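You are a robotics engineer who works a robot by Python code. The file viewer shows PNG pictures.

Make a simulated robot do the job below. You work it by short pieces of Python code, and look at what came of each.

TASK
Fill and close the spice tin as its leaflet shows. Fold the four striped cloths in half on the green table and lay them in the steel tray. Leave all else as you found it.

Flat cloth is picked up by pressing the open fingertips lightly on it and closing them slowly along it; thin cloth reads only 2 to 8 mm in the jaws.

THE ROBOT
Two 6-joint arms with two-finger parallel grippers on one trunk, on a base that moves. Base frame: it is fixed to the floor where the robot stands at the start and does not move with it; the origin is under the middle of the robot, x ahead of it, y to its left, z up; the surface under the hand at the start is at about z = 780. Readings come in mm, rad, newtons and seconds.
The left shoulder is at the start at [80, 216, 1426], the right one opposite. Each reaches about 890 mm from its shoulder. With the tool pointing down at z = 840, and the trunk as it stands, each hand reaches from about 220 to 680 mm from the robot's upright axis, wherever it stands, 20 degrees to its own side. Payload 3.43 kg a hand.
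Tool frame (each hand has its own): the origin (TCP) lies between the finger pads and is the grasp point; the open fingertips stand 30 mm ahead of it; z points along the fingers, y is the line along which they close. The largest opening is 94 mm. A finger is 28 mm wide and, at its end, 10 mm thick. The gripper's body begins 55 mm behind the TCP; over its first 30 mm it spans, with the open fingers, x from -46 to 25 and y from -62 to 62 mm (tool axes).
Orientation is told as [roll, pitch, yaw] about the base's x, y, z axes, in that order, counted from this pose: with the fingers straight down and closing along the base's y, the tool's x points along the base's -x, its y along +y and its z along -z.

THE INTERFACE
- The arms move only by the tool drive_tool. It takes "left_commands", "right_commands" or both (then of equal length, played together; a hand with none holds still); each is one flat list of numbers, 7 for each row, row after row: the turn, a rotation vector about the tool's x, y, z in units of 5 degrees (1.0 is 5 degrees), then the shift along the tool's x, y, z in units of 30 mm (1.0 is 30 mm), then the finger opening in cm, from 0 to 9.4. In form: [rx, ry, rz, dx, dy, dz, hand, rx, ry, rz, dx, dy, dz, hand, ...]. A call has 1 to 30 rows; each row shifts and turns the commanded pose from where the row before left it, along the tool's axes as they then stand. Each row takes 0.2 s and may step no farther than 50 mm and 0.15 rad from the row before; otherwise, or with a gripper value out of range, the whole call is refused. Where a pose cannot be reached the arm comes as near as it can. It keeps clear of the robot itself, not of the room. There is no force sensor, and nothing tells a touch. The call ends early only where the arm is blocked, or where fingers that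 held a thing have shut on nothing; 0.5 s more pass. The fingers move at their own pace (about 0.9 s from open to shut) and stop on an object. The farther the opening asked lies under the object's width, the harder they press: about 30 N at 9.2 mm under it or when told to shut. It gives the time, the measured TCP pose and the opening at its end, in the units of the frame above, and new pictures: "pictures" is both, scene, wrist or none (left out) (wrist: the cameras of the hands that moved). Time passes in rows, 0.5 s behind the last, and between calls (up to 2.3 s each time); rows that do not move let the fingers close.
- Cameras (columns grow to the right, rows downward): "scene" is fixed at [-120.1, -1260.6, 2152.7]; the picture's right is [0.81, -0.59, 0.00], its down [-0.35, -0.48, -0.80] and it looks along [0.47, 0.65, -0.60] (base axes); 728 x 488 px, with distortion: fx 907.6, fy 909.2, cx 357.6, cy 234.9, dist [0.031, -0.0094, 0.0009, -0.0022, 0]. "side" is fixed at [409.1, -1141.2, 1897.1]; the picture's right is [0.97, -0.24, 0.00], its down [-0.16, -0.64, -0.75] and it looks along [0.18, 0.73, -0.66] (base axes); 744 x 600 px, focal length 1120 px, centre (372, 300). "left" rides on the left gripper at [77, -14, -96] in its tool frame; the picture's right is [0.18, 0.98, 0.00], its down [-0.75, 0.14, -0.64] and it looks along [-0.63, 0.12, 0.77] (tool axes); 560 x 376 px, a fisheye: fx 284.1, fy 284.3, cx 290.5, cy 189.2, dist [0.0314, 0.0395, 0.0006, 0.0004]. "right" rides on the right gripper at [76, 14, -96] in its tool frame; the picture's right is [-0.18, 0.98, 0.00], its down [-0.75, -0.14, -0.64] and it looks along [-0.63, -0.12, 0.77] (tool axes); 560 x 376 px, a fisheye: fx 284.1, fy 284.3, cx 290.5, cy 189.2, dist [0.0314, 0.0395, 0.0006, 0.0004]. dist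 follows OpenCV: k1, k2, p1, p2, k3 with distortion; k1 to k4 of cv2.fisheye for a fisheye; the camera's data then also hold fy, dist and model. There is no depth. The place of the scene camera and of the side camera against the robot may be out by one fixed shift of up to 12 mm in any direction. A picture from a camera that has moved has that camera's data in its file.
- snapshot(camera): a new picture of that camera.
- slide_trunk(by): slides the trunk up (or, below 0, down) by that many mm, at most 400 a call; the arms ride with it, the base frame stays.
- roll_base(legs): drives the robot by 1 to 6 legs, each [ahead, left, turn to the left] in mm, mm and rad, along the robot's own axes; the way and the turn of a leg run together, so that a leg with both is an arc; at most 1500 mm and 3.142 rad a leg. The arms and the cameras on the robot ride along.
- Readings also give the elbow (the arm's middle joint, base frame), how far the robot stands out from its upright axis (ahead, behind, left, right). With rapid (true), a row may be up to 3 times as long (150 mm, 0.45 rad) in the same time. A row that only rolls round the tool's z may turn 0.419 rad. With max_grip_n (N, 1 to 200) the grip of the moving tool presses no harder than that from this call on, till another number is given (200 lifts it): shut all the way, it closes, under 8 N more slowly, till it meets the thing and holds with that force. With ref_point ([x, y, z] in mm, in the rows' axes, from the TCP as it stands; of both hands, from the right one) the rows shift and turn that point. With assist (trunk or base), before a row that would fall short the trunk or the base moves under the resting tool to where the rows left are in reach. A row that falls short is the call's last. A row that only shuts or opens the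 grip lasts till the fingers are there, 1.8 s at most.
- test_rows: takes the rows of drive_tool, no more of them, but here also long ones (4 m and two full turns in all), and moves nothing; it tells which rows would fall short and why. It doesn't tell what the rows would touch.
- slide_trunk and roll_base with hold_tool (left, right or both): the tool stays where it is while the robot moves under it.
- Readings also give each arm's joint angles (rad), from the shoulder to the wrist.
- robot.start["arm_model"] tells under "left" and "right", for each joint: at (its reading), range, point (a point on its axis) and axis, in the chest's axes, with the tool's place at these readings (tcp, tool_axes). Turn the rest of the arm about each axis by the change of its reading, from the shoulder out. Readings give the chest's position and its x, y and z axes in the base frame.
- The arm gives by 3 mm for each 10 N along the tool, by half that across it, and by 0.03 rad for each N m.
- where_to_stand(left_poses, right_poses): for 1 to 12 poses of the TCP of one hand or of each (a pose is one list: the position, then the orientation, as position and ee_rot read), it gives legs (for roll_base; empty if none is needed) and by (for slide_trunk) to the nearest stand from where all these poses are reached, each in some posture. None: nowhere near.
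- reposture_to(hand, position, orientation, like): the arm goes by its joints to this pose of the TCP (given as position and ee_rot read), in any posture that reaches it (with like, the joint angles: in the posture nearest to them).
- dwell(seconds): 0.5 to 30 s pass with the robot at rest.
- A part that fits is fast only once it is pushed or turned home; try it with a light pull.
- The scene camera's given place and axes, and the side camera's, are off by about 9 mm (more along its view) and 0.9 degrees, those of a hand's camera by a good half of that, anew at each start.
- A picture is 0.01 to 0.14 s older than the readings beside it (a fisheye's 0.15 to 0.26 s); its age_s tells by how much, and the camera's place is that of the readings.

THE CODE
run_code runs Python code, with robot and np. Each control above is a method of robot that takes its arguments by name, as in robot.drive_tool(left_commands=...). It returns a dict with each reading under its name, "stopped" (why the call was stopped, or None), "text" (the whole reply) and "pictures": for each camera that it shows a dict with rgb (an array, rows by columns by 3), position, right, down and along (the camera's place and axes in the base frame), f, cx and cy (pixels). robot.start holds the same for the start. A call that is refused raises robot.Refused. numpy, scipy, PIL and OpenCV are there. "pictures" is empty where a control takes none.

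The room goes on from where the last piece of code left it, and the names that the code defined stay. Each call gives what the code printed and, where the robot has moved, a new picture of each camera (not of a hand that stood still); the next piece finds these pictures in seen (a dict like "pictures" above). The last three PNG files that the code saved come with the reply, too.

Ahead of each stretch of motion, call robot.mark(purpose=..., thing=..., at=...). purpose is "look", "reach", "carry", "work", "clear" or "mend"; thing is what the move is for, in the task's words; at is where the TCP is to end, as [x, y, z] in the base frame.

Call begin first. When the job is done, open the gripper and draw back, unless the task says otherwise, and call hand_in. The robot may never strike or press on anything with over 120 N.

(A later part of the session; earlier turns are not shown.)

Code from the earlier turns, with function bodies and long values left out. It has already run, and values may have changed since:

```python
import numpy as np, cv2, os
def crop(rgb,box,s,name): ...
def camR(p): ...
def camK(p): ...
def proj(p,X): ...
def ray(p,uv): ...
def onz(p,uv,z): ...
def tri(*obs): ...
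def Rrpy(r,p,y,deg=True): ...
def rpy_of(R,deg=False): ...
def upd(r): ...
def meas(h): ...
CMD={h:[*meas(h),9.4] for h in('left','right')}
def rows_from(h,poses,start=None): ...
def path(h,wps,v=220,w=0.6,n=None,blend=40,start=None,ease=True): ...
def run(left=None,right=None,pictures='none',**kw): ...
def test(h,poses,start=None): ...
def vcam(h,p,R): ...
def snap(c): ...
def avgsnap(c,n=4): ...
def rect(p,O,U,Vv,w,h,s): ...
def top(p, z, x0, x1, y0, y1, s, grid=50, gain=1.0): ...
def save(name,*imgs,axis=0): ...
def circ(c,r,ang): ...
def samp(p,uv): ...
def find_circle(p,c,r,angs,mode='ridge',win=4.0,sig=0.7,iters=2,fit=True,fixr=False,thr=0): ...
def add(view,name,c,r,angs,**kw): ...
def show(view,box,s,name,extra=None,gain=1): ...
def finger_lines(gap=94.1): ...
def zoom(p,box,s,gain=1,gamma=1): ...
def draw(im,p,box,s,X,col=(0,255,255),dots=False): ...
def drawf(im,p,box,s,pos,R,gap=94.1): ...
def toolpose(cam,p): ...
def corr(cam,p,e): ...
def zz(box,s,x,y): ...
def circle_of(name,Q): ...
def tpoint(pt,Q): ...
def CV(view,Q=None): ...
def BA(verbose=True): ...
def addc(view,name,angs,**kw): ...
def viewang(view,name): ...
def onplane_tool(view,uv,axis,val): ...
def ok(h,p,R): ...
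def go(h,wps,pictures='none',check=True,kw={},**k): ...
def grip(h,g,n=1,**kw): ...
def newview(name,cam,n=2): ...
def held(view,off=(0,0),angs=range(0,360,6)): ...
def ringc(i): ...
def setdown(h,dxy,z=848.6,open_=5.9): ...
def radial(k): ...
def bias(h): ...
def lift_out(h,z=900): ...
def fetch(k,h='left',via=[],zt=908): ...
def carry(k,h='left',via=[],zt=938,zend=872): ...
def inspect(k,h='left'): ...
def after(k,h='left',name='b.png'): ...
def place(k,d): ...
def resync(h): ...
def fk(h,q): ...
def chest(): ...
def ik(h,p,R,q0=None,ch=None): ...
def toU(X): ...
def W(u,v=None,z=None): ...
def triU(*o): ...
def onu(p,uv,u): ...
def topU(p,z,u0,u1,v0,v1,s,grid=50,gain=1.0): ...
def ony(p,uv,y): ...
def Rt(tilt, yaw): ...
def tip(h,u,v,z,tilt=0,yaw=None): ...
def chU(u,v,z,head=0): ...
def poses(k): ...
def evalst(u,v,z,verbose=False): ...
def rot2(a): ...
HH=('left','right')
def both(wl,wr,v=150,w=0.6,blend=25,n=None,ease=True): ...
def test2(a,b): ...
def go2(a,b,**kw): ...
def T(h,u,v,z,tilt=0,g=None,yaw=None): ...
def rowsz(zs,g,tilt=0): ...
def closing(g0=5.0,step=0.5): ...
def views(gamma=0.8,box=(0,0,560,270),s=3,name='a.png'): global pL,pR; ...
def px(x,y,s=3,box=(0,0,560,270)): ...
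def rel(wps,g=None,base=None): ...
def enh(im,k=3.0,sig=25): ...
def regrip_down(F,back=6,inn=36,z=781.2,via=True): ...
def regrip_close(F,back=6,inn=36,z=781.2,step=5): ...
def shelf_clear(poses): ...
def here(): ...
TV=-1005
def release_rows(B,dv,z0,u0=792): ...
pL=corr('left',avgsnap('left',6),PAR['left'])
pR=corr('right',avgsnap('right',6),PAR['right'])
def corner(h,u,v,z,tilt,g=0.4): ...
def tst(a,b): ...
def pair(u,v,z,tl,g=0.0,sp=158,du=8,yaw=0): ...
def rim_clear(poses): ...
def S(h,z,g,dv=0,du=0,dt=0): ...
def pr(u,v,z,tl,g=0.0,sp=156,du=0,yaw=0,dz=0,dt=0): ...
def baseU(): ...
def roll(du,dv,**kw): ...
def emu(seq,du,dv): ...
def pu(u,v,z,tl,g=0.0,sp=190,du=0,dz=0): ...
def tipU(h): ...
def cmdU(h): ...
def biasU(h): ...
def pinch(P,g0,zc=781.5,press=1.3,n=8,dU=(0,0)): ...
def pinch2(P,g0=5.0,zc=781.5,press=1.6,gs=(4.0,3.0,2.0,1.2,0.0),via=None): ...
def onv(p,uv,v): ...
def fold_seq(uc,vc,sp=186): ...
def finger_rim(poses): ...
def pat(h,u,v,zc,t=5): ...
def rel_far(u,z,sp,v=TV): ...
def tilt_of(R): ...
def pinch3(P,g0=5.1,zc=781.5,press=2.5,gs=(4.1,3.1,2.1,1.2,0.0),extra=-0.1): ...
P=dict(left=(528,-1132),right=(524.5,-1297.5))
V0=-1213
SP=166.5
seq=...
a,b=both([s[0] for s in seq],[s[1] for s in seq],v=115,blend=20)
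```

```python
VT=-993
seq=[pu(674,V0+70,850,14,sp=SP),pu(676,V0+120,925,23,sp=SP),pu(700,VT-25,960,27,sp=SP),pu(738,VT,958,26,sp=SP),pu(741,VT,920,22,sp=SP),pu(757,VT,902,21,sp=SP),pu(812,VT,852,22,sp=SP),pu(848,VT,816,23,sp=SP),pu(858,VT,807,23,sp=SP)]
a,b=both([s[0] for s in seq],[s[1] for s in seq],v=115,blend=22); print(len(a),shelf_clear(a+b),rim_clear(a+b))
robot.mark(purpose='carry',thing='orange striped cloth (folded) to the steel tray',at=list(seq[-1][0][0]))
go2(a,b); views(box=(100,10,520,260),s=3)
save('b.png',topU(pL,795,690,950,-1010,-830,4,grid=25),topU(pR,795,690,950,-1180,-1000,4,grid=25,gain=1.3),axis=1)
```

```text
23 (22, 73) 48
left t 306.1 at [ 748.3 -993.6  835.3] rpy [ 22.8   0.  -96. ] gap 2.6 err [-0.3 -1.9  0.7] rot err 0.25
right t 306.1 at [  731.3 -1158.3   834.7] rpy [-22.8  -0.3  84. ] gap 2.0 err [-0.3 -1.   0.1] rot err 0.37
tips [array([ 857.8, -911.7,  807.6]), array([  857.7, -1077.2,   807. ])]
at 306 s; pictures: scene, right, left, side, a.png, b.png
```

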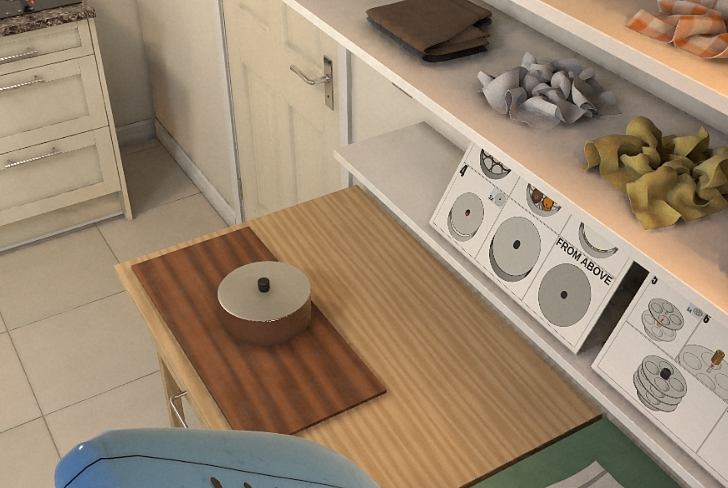

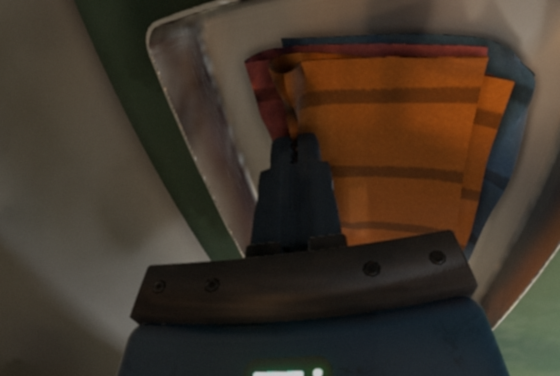

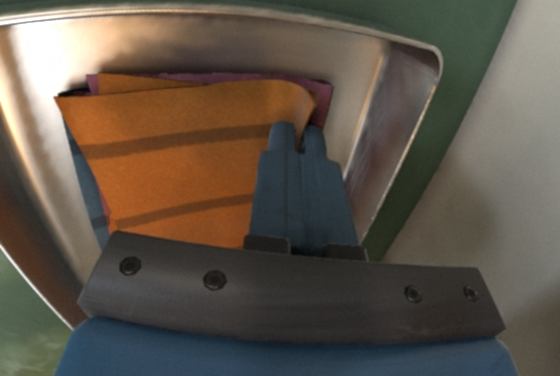

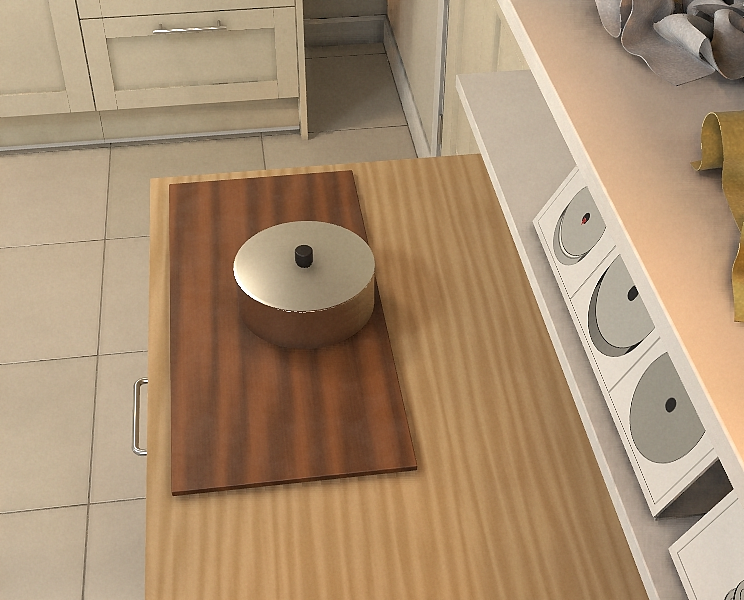

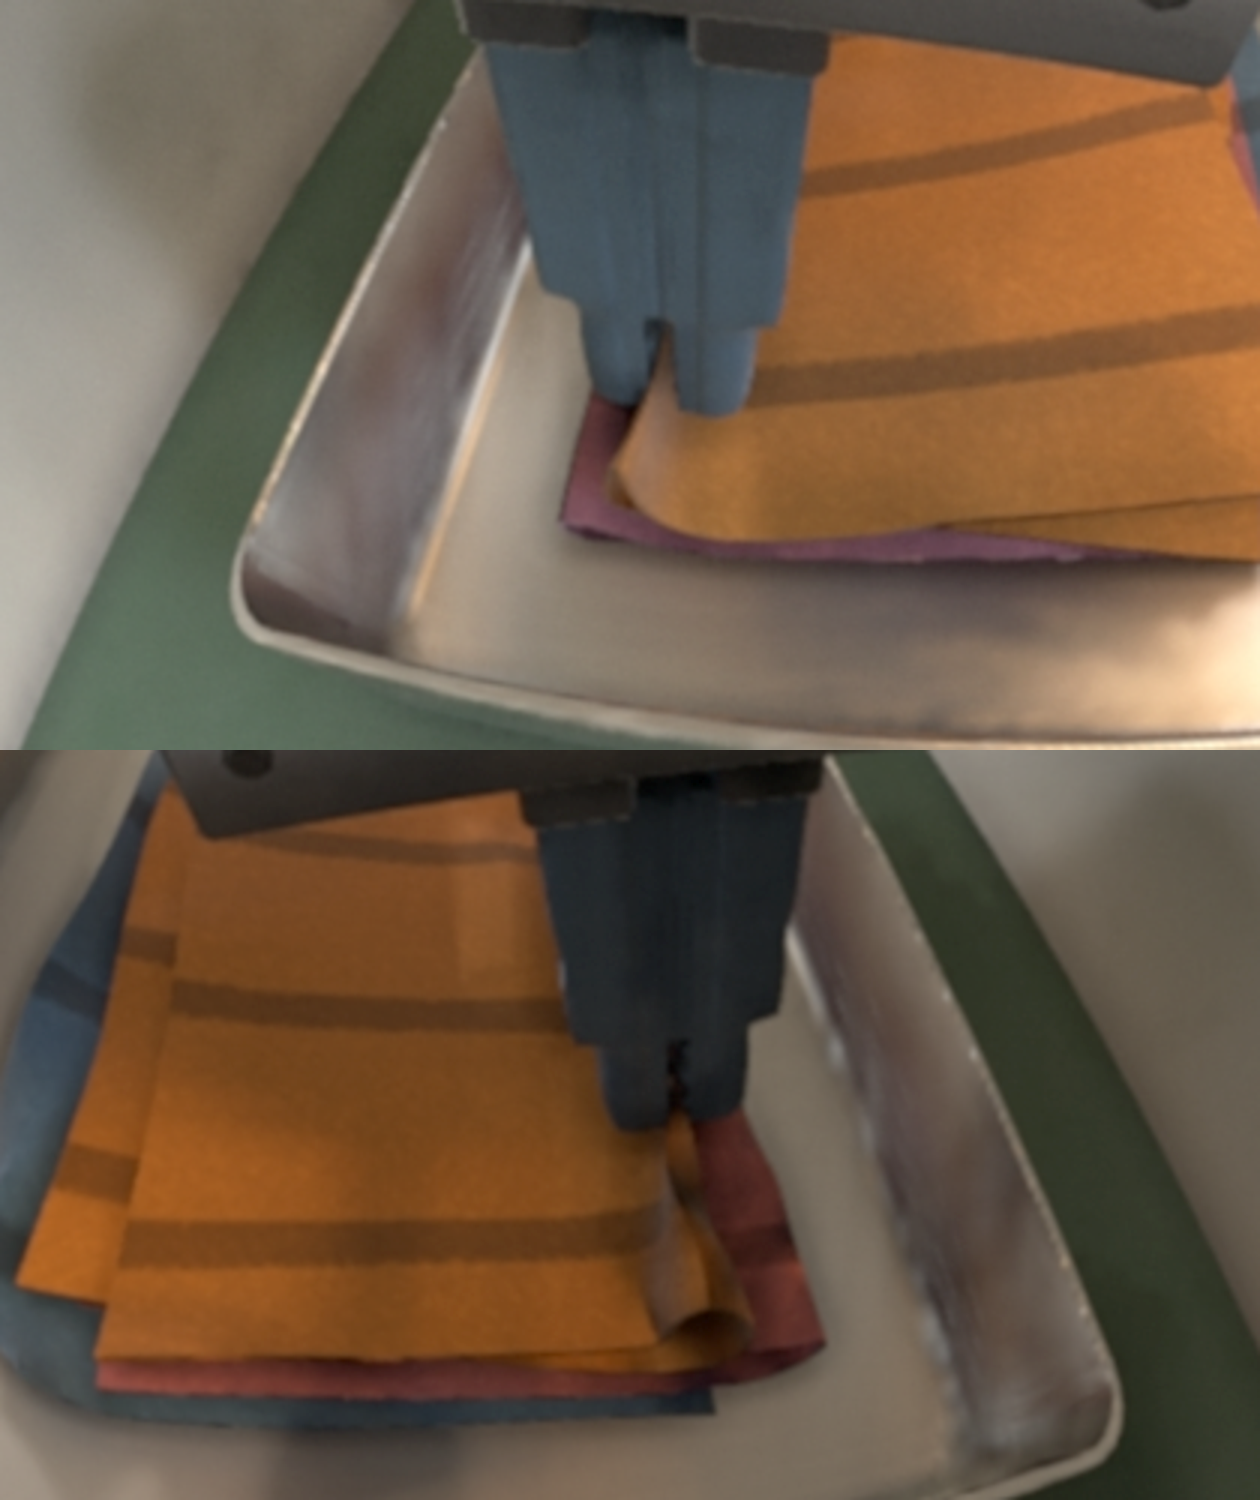

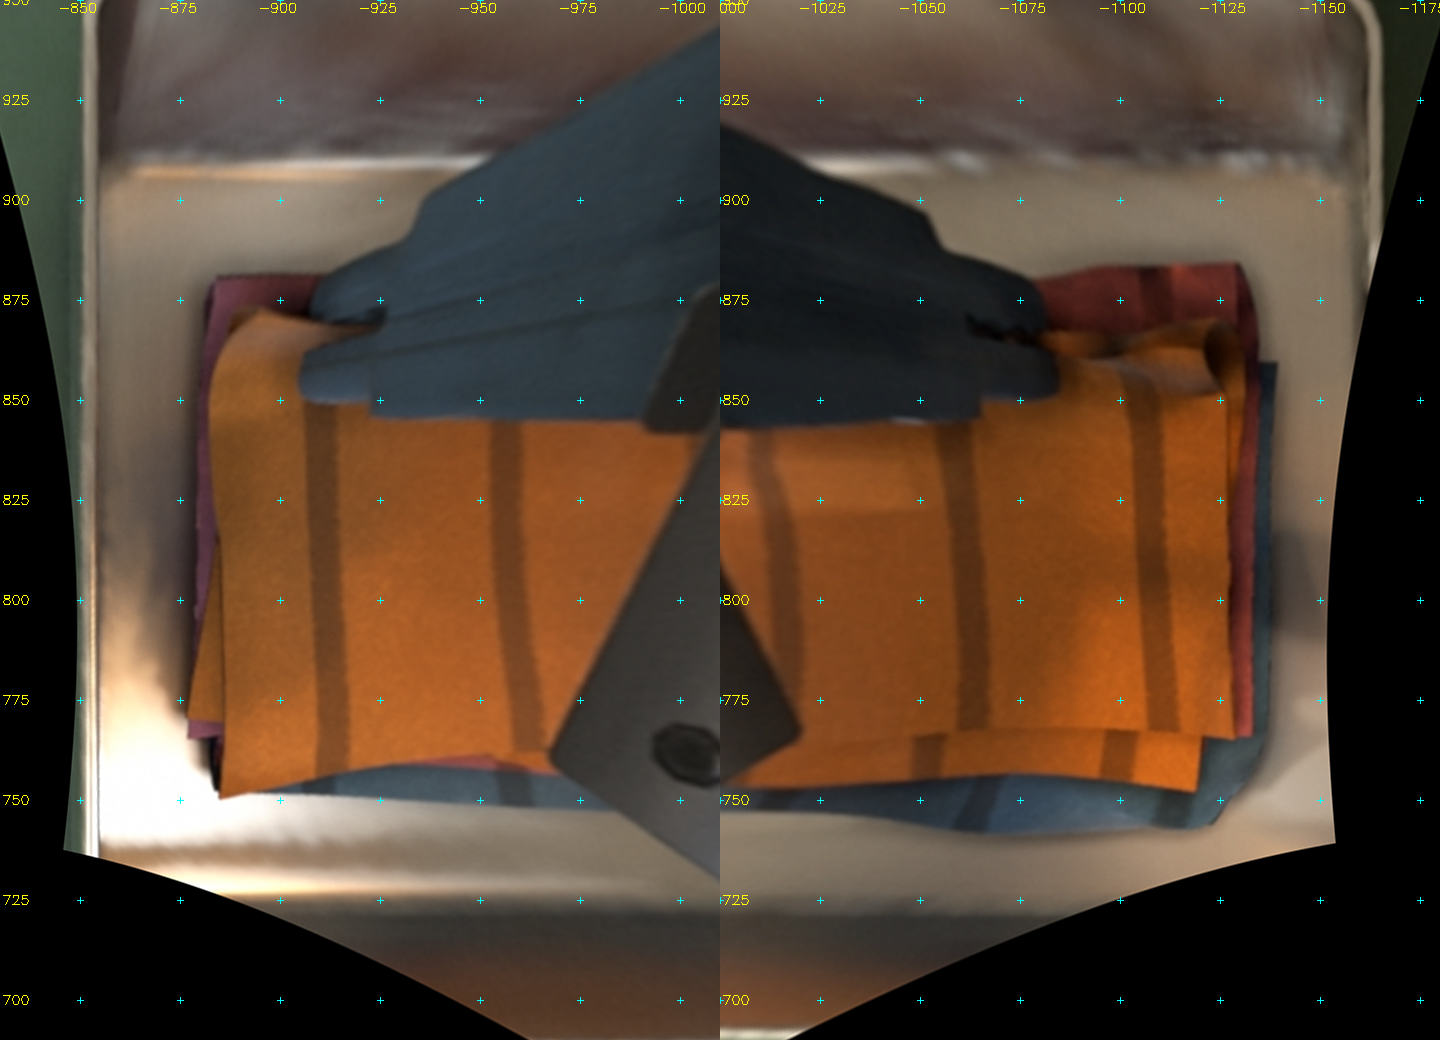

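```python
rl=rel_far(858,807,SP,VT)
a=[s[0] for s in rl]; b=[s[1] for s in rl]; print(shelf_clear(a+b))
robot.mark(purpose='clear',thing='orange striped cloth',at=list(a[-1][0]))
go2(a,b); views()
save('b.png',topU(pL,795,690,950,-1180,-830,2.6,grid=25),topU(pR,795,690,950,-1180,-830,2.6,grid=25,gain=1.3))
```

```text
(13, 226)
left t 309.1 at [ 666.7 -985.2  919.9] rpy [ 22.    0.1 -96. ] gap 35.6 err [-0.8 -1.9  0.1] rot err 0.19
right t 309.1 at [  649.7 -1150.6   920.4] rpy [-22.   -0.3  84.1] gap 36.0 err [-0.8 -1.7  0.6] rot err 0.29
tips [array([ 775.4, -911.7,  892.1]), array([  775.4, -1077.9,   892.6])]
at 309 s; pictures: scene, right, left, side, a.png, b.png
```

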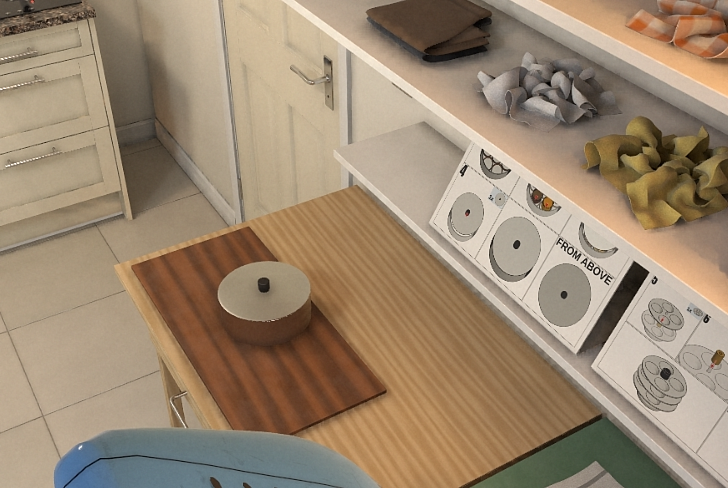

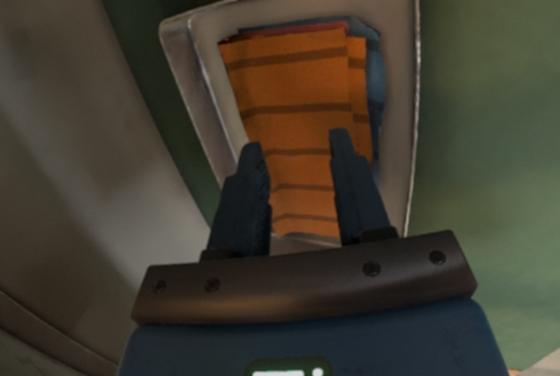

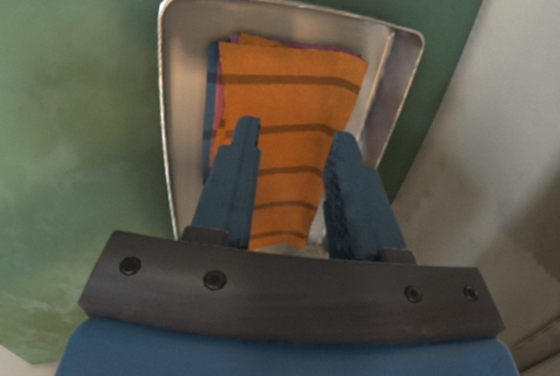

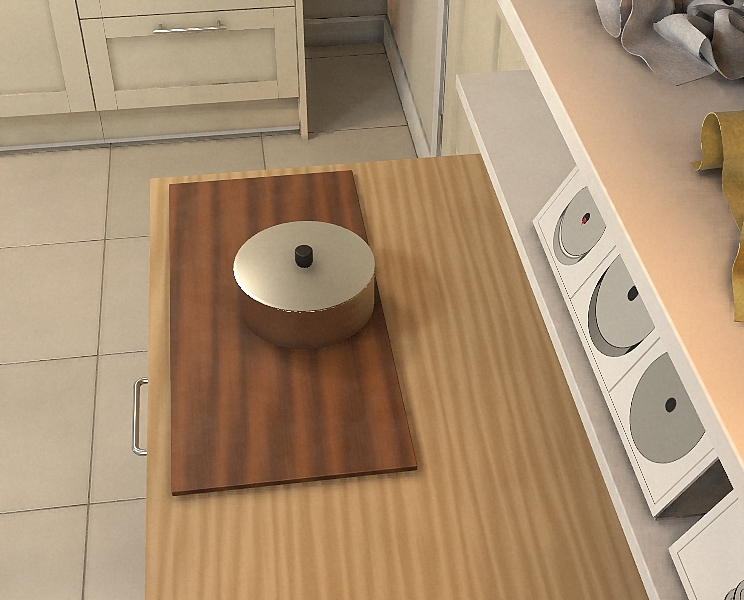

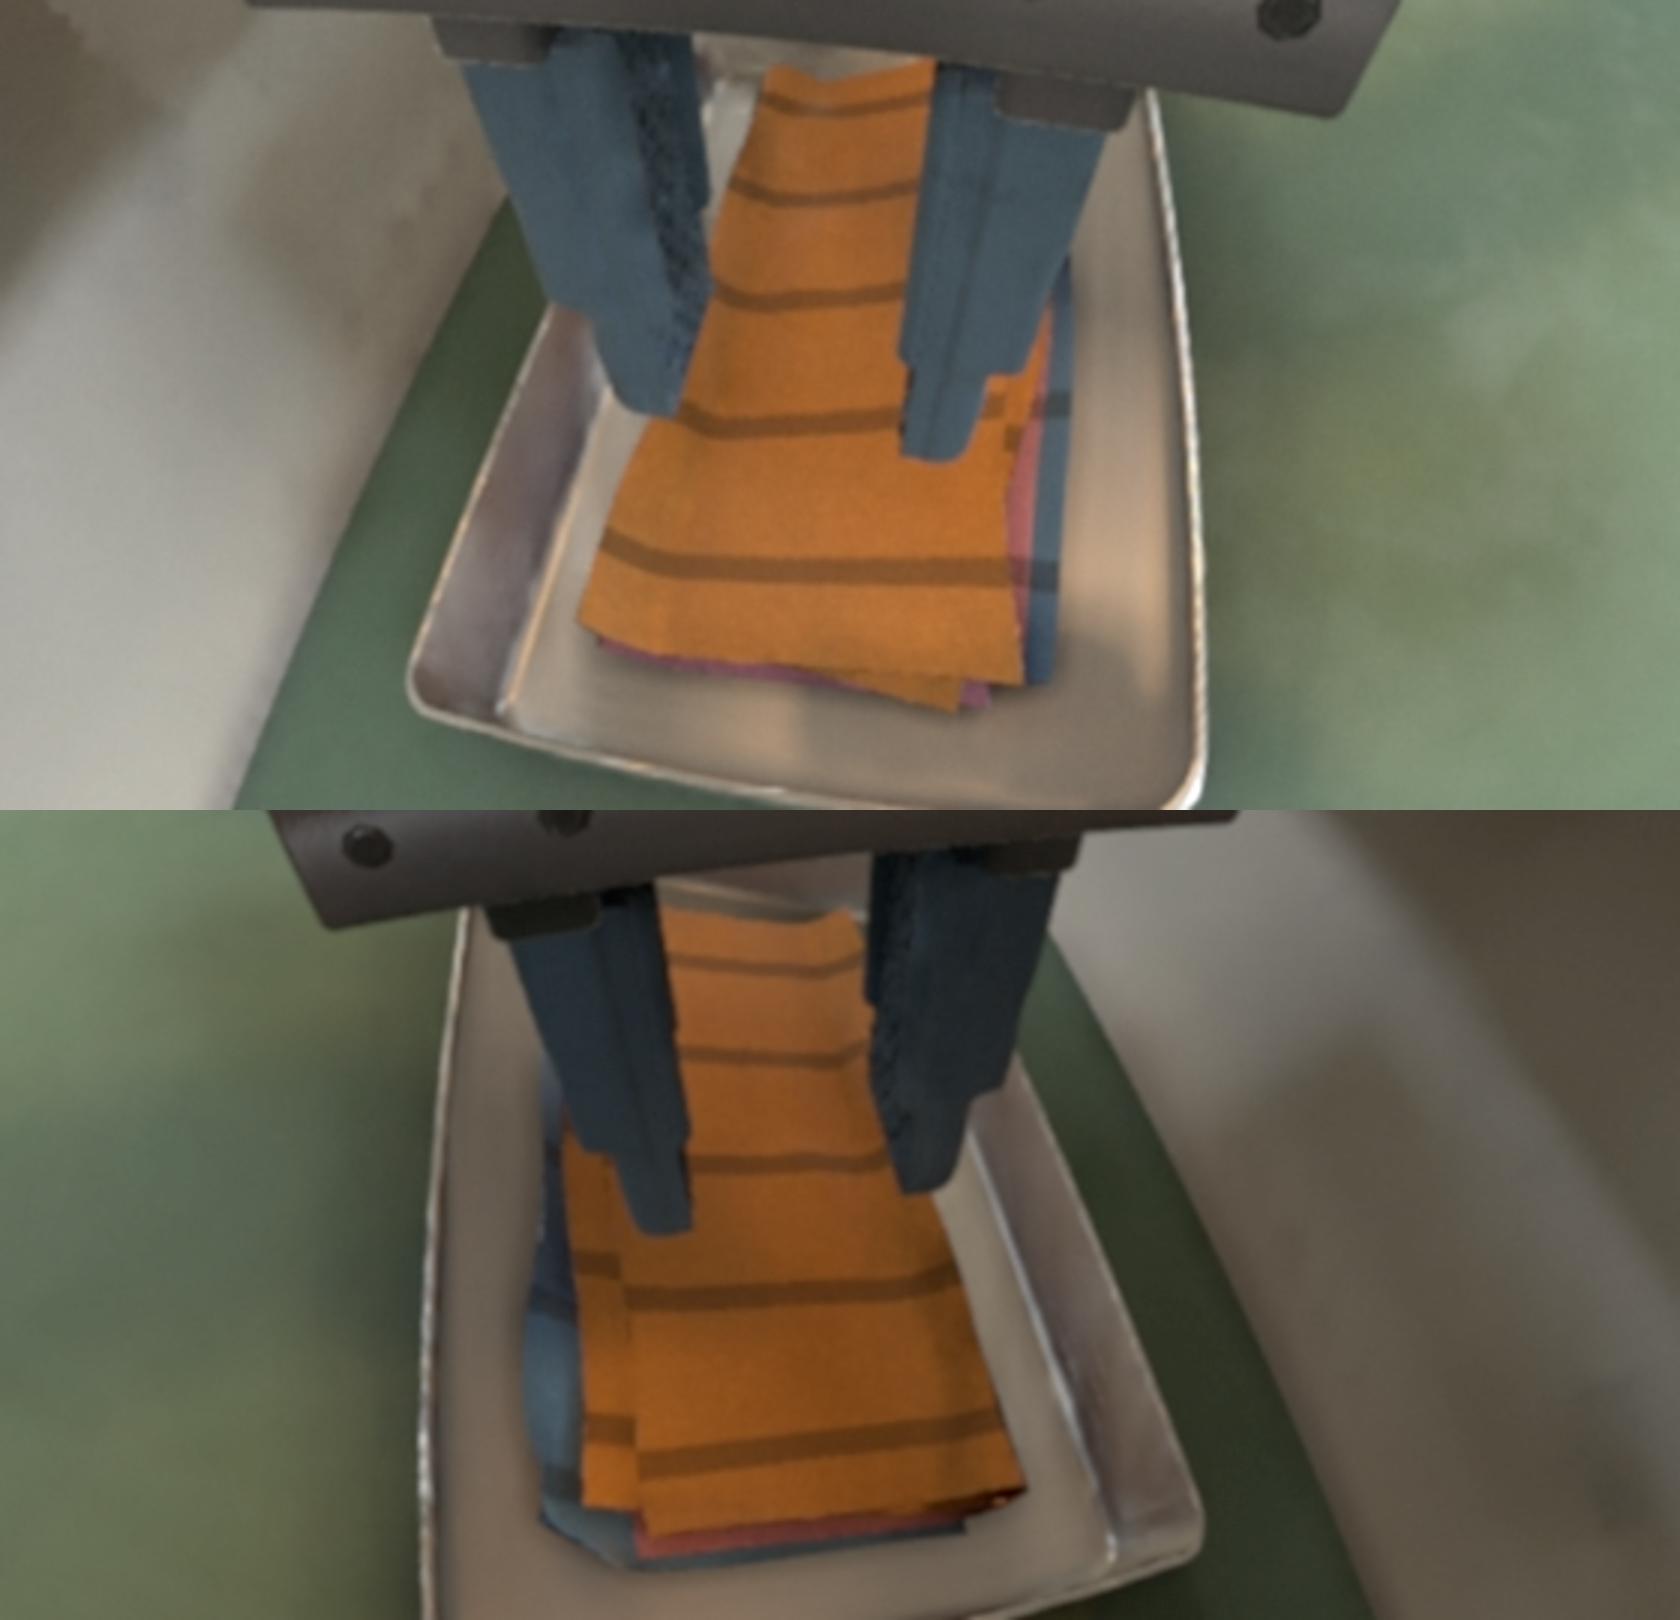

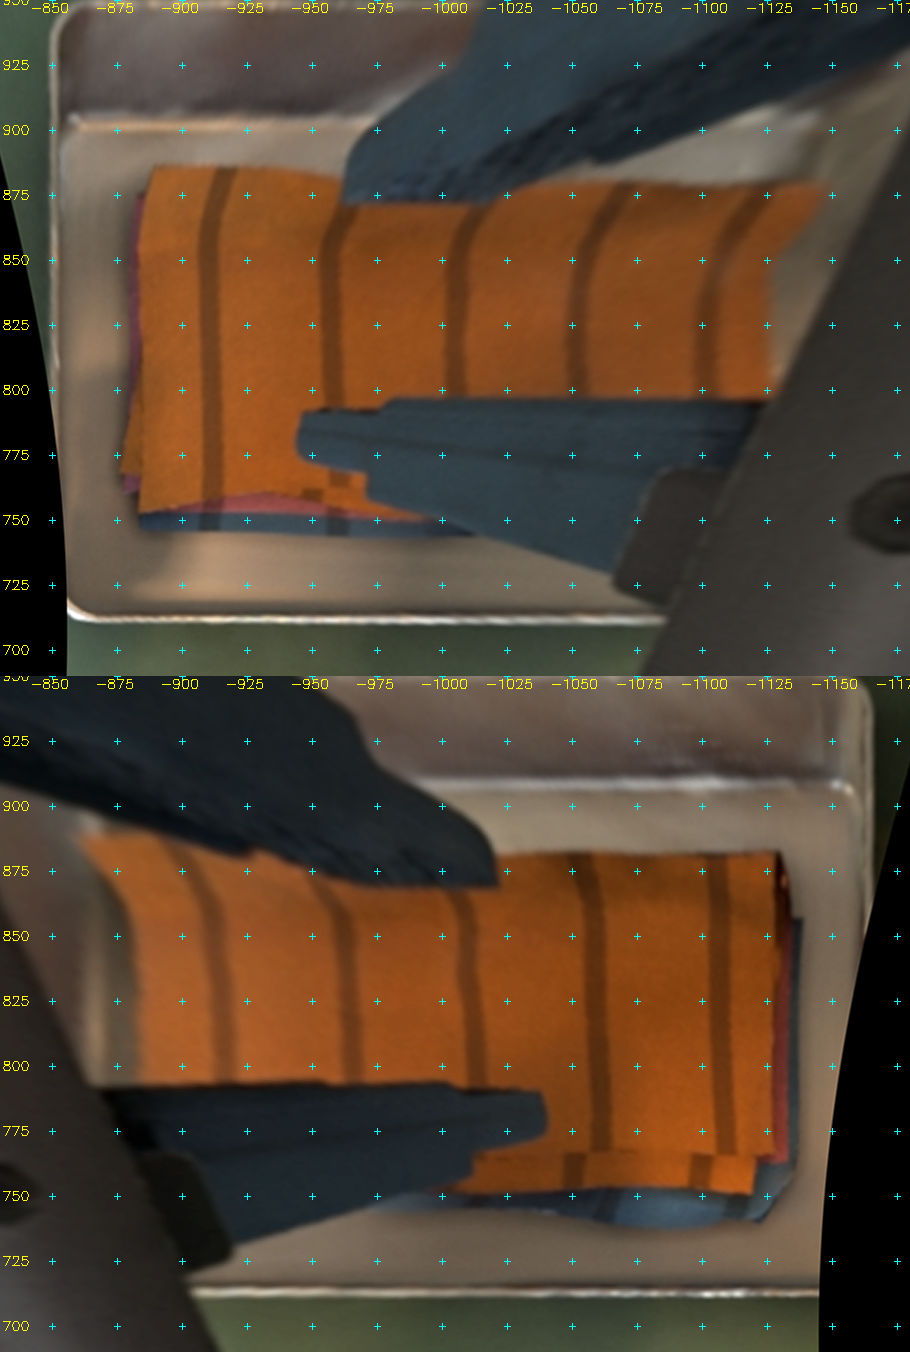

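```python
bu,bv=baseU()[0]; WV=-652
drag=[pu(750,WV,850,20,3.6),pu(746,WV,788,18,3.6),pu(660,WV,788,18,3.6),pu(570,WV,788,18,3.6),pu(585,WV,825,14,4.5),pu(645,WV,838,5,5.1),pu(650,WV,779,0,5.1)]
fold=[pu(652,WV,815,3),pu(690,WV,875,16),pu(760,WV,918,28),pu(715,WV,860,21),pu(650,WV,790,14),pu(660,WV,860,16),pu(700,WV-40,950,28),pu(760,-850,965,34)]
toward=[pu(830,TV,955,41),pu(890,TV,922,45),pu(880,TV,902,43),pu(825,TV,850,31),pu(770,TV,808,24),pu(752,TV,800,10)]
away=[pu(741,TV,925,24),pu(812,TV,856,26),pu(858,TV,812,29),pu(880,TV,812,34)]
for tu,tv in ((112,-880),(112,-905),(112,-930)):
    print(tu,tv)
    for nm,s in (('drag',drag),('fold',fold),('toward',toward),('away',away)): print('  ',nm,emu(s,tu-bu,tv-bv)[:210])
print([shelf_clear(s)[0] for s in drag+fold+toward+away])
```

```text
112 -880
   drag every row is in reach
   fold every row is in reach
   toward every row is in reach
   away left hand would fall short: row 4 (row 4: the arm is stretched; short by 5.0 mm and 0.017 rad; the last pose is in reach with the trunk moved by -200.0 mm; with assist the robot looks for a place from which the
112 -905
   drag every row is in reach
   fold every row is in reach
   toward every row is in reach
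   away every row is in reach
112 -930
   drag right hand would fall short: row 2 (row 2: the arm is stretched; short by 31.0 mm and 0.017 rad; no clear posture reaches the last pose from here; it does with the base 141.0 mm ahead and 141.0 to the left; wit
   fold every row is in reach
   toward every row is in reach
   away every row is in reach
[87, 102, 181, 268, 230, 132, 122, 121, 128, 68, 125, 174, 161, 106, 54, 16, 18, 32, 58, 96, 59, 73, 49, 41, 46]
at 309 s; pictures: scene, side
```

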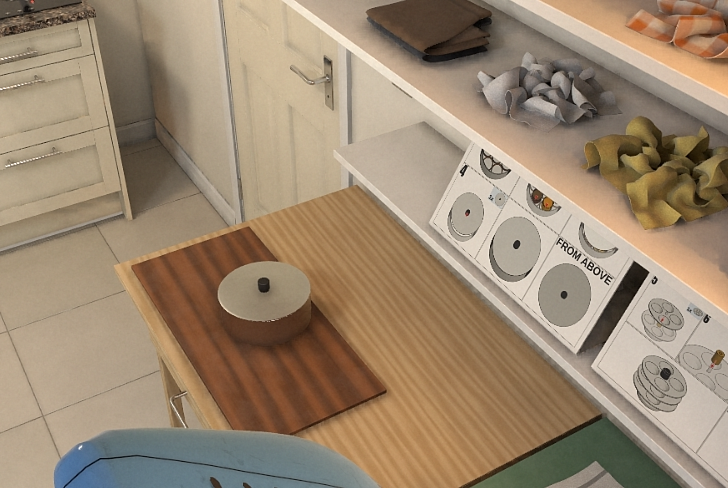

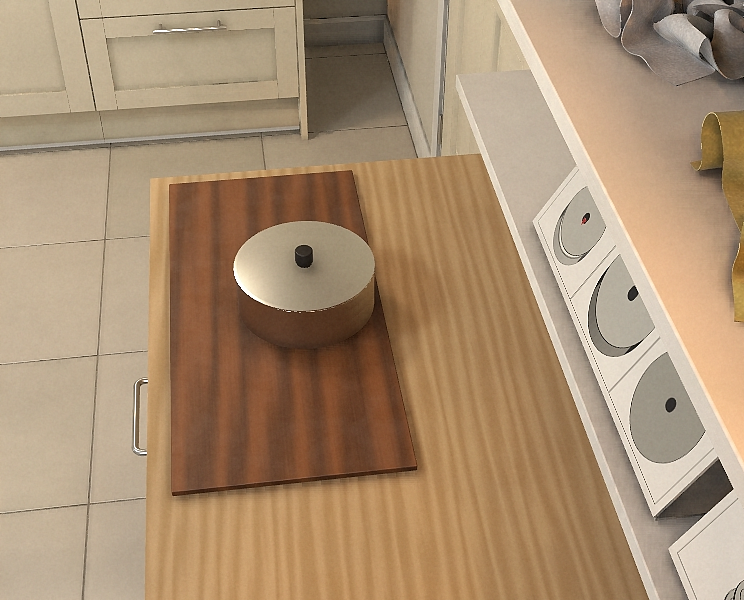

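```python
robot.mark(purpose='reach',thing='white striped cloth (near margin)',at=list(pu(746,WV,788,18,3.6)[0][0]))
r=roll(8,128)
seq=[pu(762,-720,880,21,3.6,sp=182),pu(749,WV,835,19,3.6),pu(746,WV,799,18,3.6)]
a,b=both([s[0] for s in seq],[s[1] for s in seq],v=160,blend=28); print(len(a),shelf_clear(a+b),rim_clear(a+b))
go2(a,b); views(s=2); print([biasU(h).round(1) for h in HH],[tilt_of(meas(h)[1]) for h in HH])
save('b.png',topU(pL,781.5,670,990,-810,-490,2.6,grid=25),topU(pR,781.5,670,990,-810,-490,2.6,grid=25),axis=1)
```

```text
stopped None base (array([ 109.6, -891.9]), np.float64(-0.14)) t 310.5 tips [array([ 783. , -786.7,  892.9]), array([ 783.1, -952.8,  892.8])] [35.6, 36.0] [17.1, -900.6, 1325.9]
11 (55, 362) 77
left t 313.8 at [ 677.1 -627.5  826.3] rpy [ 18.   -0.2 -95.9] gap 35.6 err [ 1.3  2.  -1.2] rot err 0.18
right t 313.8 at [ 657.4 -816.4  826.2] rpy [-18.    0.   84.2] gap 36.0 err [ 1.1  2.1 -1.3] rot err 0.11
tips [array([ 747.1, -554.9,  797.8]), array([ 746.8, -744.7,  797.7])]
[array([ 1.1,  2.1, -1.2]), array([ 0.8,  2.3, -1.3])] [np.float64(17.99085777220483), np.float64(17.990846613503994)]
at 314 s; pictures: scene, right, left, side, a.png, b.png
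```

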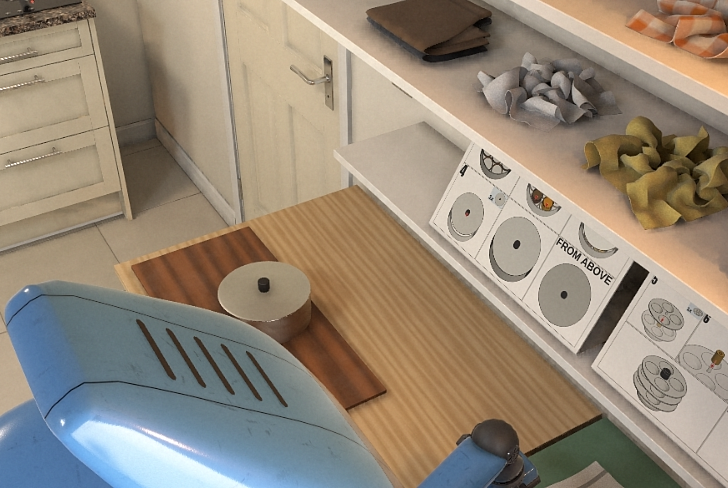

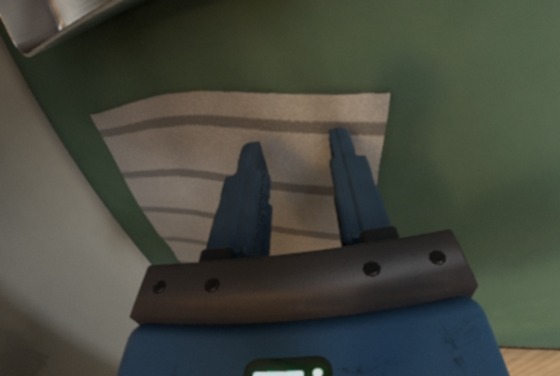

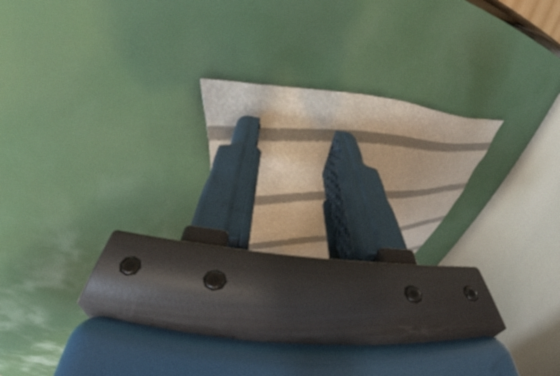

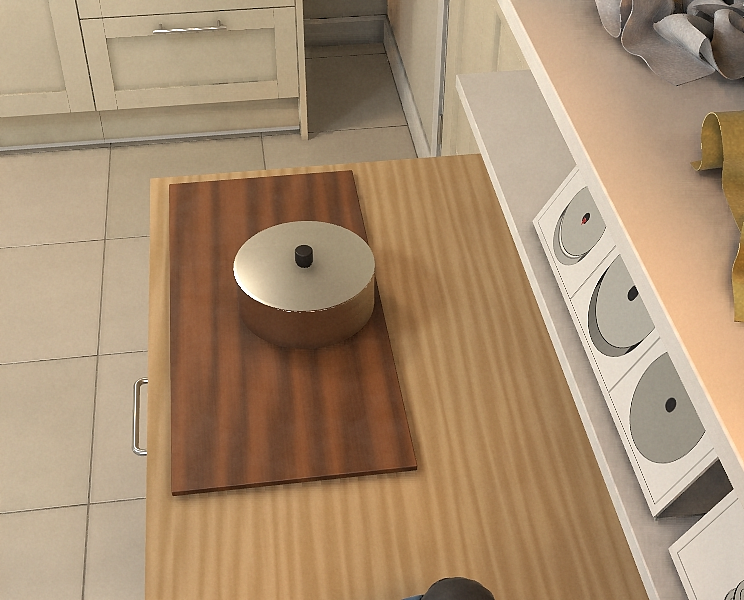

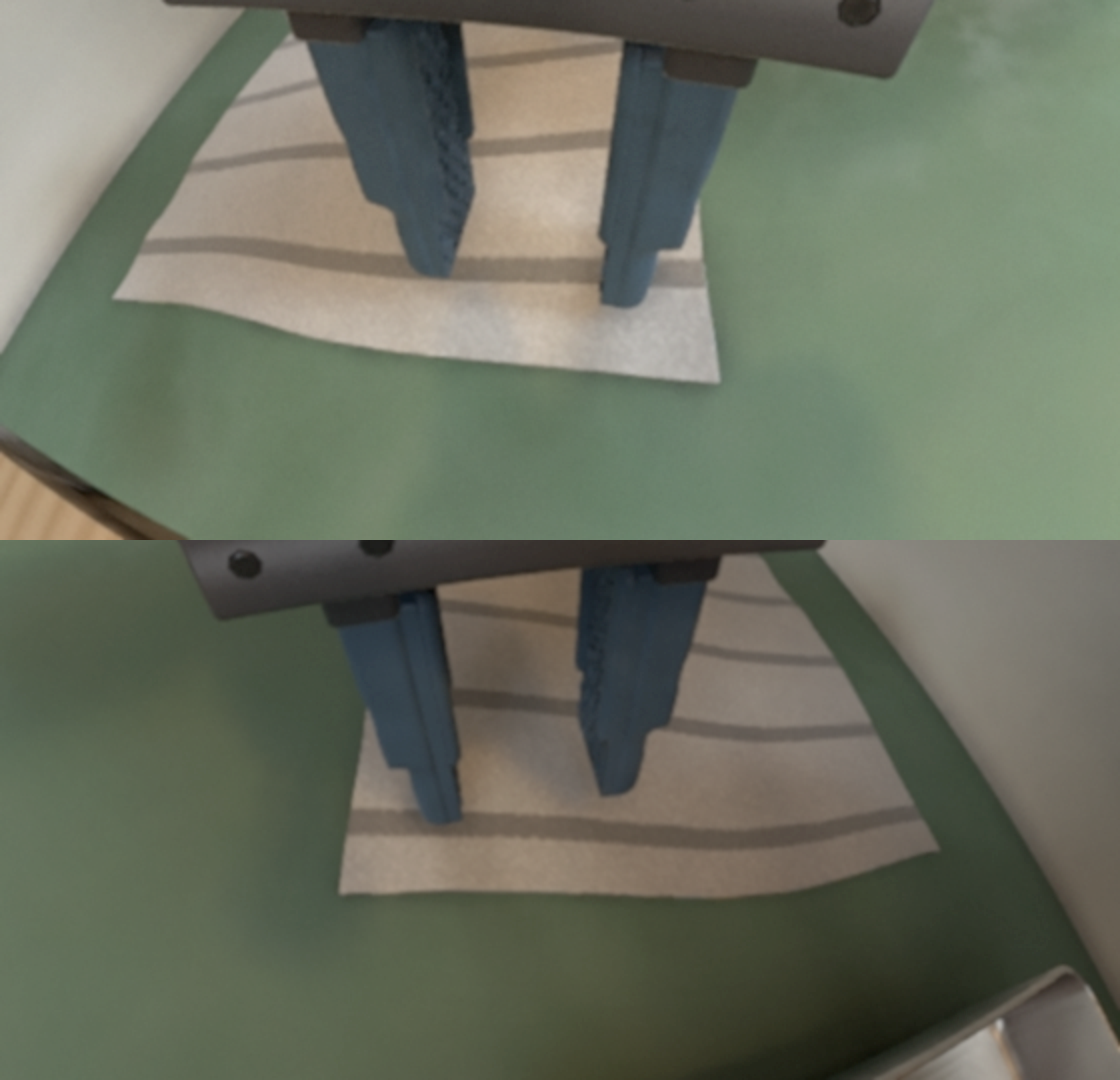

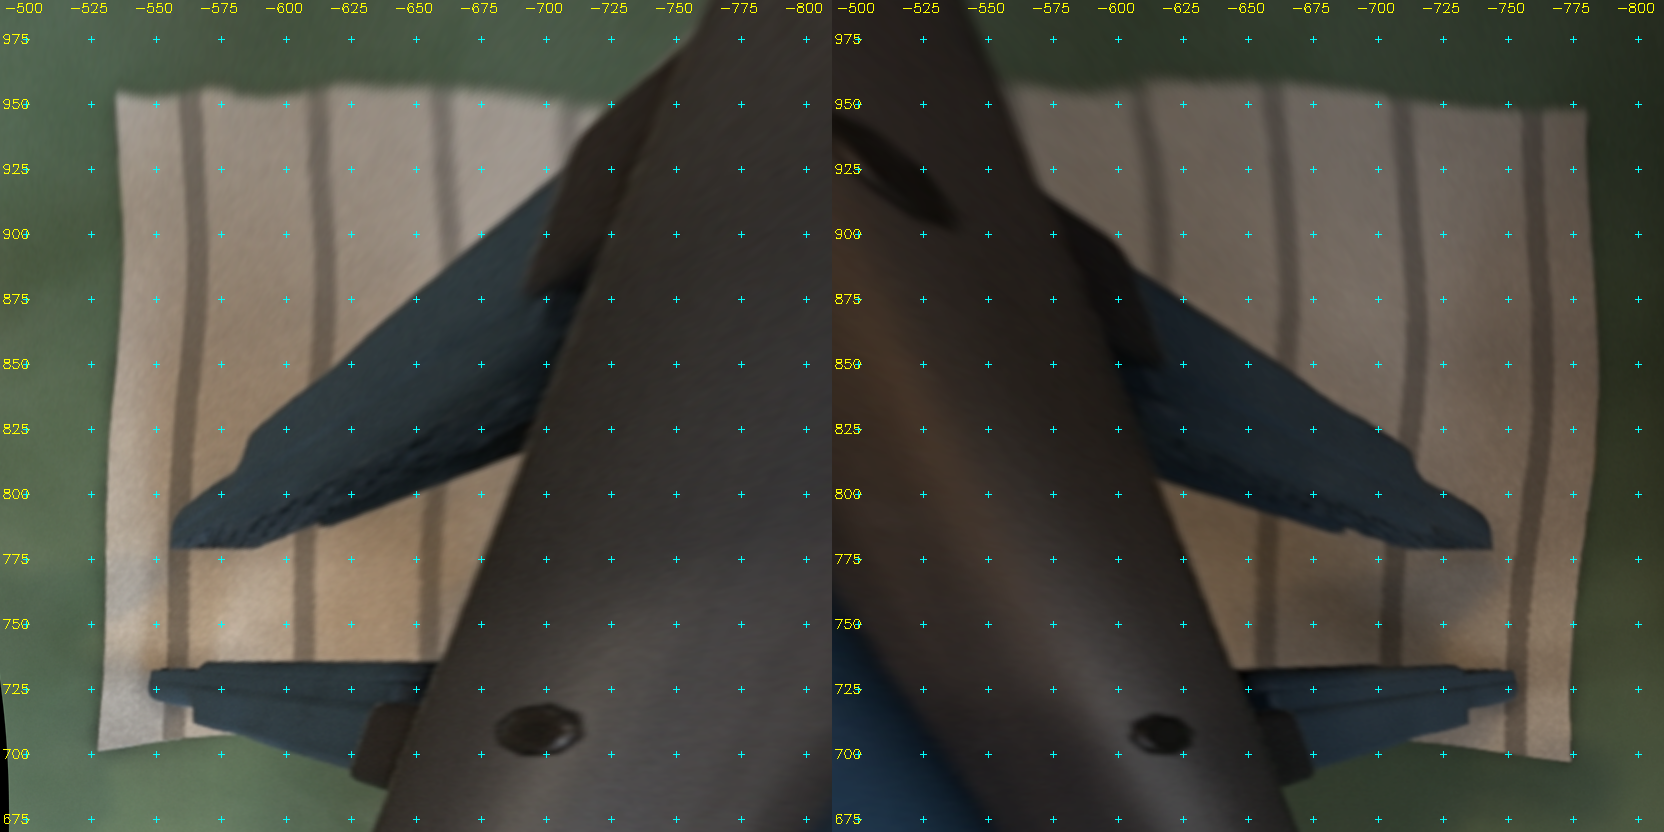

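```python
robot.mark(purpose='work',thing='white striped cloth (draw it within reach)',at=list(pu(572,WV,788,18,3.6)[0][0]))
dn=[pu(746,WV,792,18,3.6),pu(746,WV,788,18,3.6)]
a,b=both([pu(572,WV,788,18,3.6)[0]],[pu(572,WV,788,18,3.6)[1]],v=90) if False else (None,None)
us=[744,738,726,709,690,671,652,633,614,597,584,576,572]
rows=dn+[pu(u,WV,788,18,3.6) for u in us]+[pu(571,WV,792,18,3.6),pu(571,WV,803,17,3.6),pu(578,WV,818,15,4.0),pu(597,WV-2,831,12,4.5),pu(622,WV-4,837,8,5.1),pu(642,WV-5,838,6,5.1),pu(650,WV-5,838,5,5.1)]
go2([s[0] for s in rows],[s[1] for s in rows]); views(s=2)
save('b.png',topU(pL,781.5,500,820,-810,-490,2.6,grid=25),topU(pR,781.5,500,820,-810,-490,2.6,grid=25),axis=1)
```

```text
left t 319.4 at [ 586.7 -622.4  867. ] rpy [  4.8  -0.1 -95.8] gap 51.2 err [ 0.3  3.  -0.9] rot err 0.23
right t 319.4 at [ 567.7 -812.7  867.5] rpy [-5.1  0.2 84.3] gap 51.2 err [ 0.8  1.7 -0.4] rot err 0.26
tips [array([ 649.9, -559.1,  837.1]), array([ 650.6, -750.3,  837.6])]
at 319 s; pictures: scene, right, left, side, a.png, b.png
```

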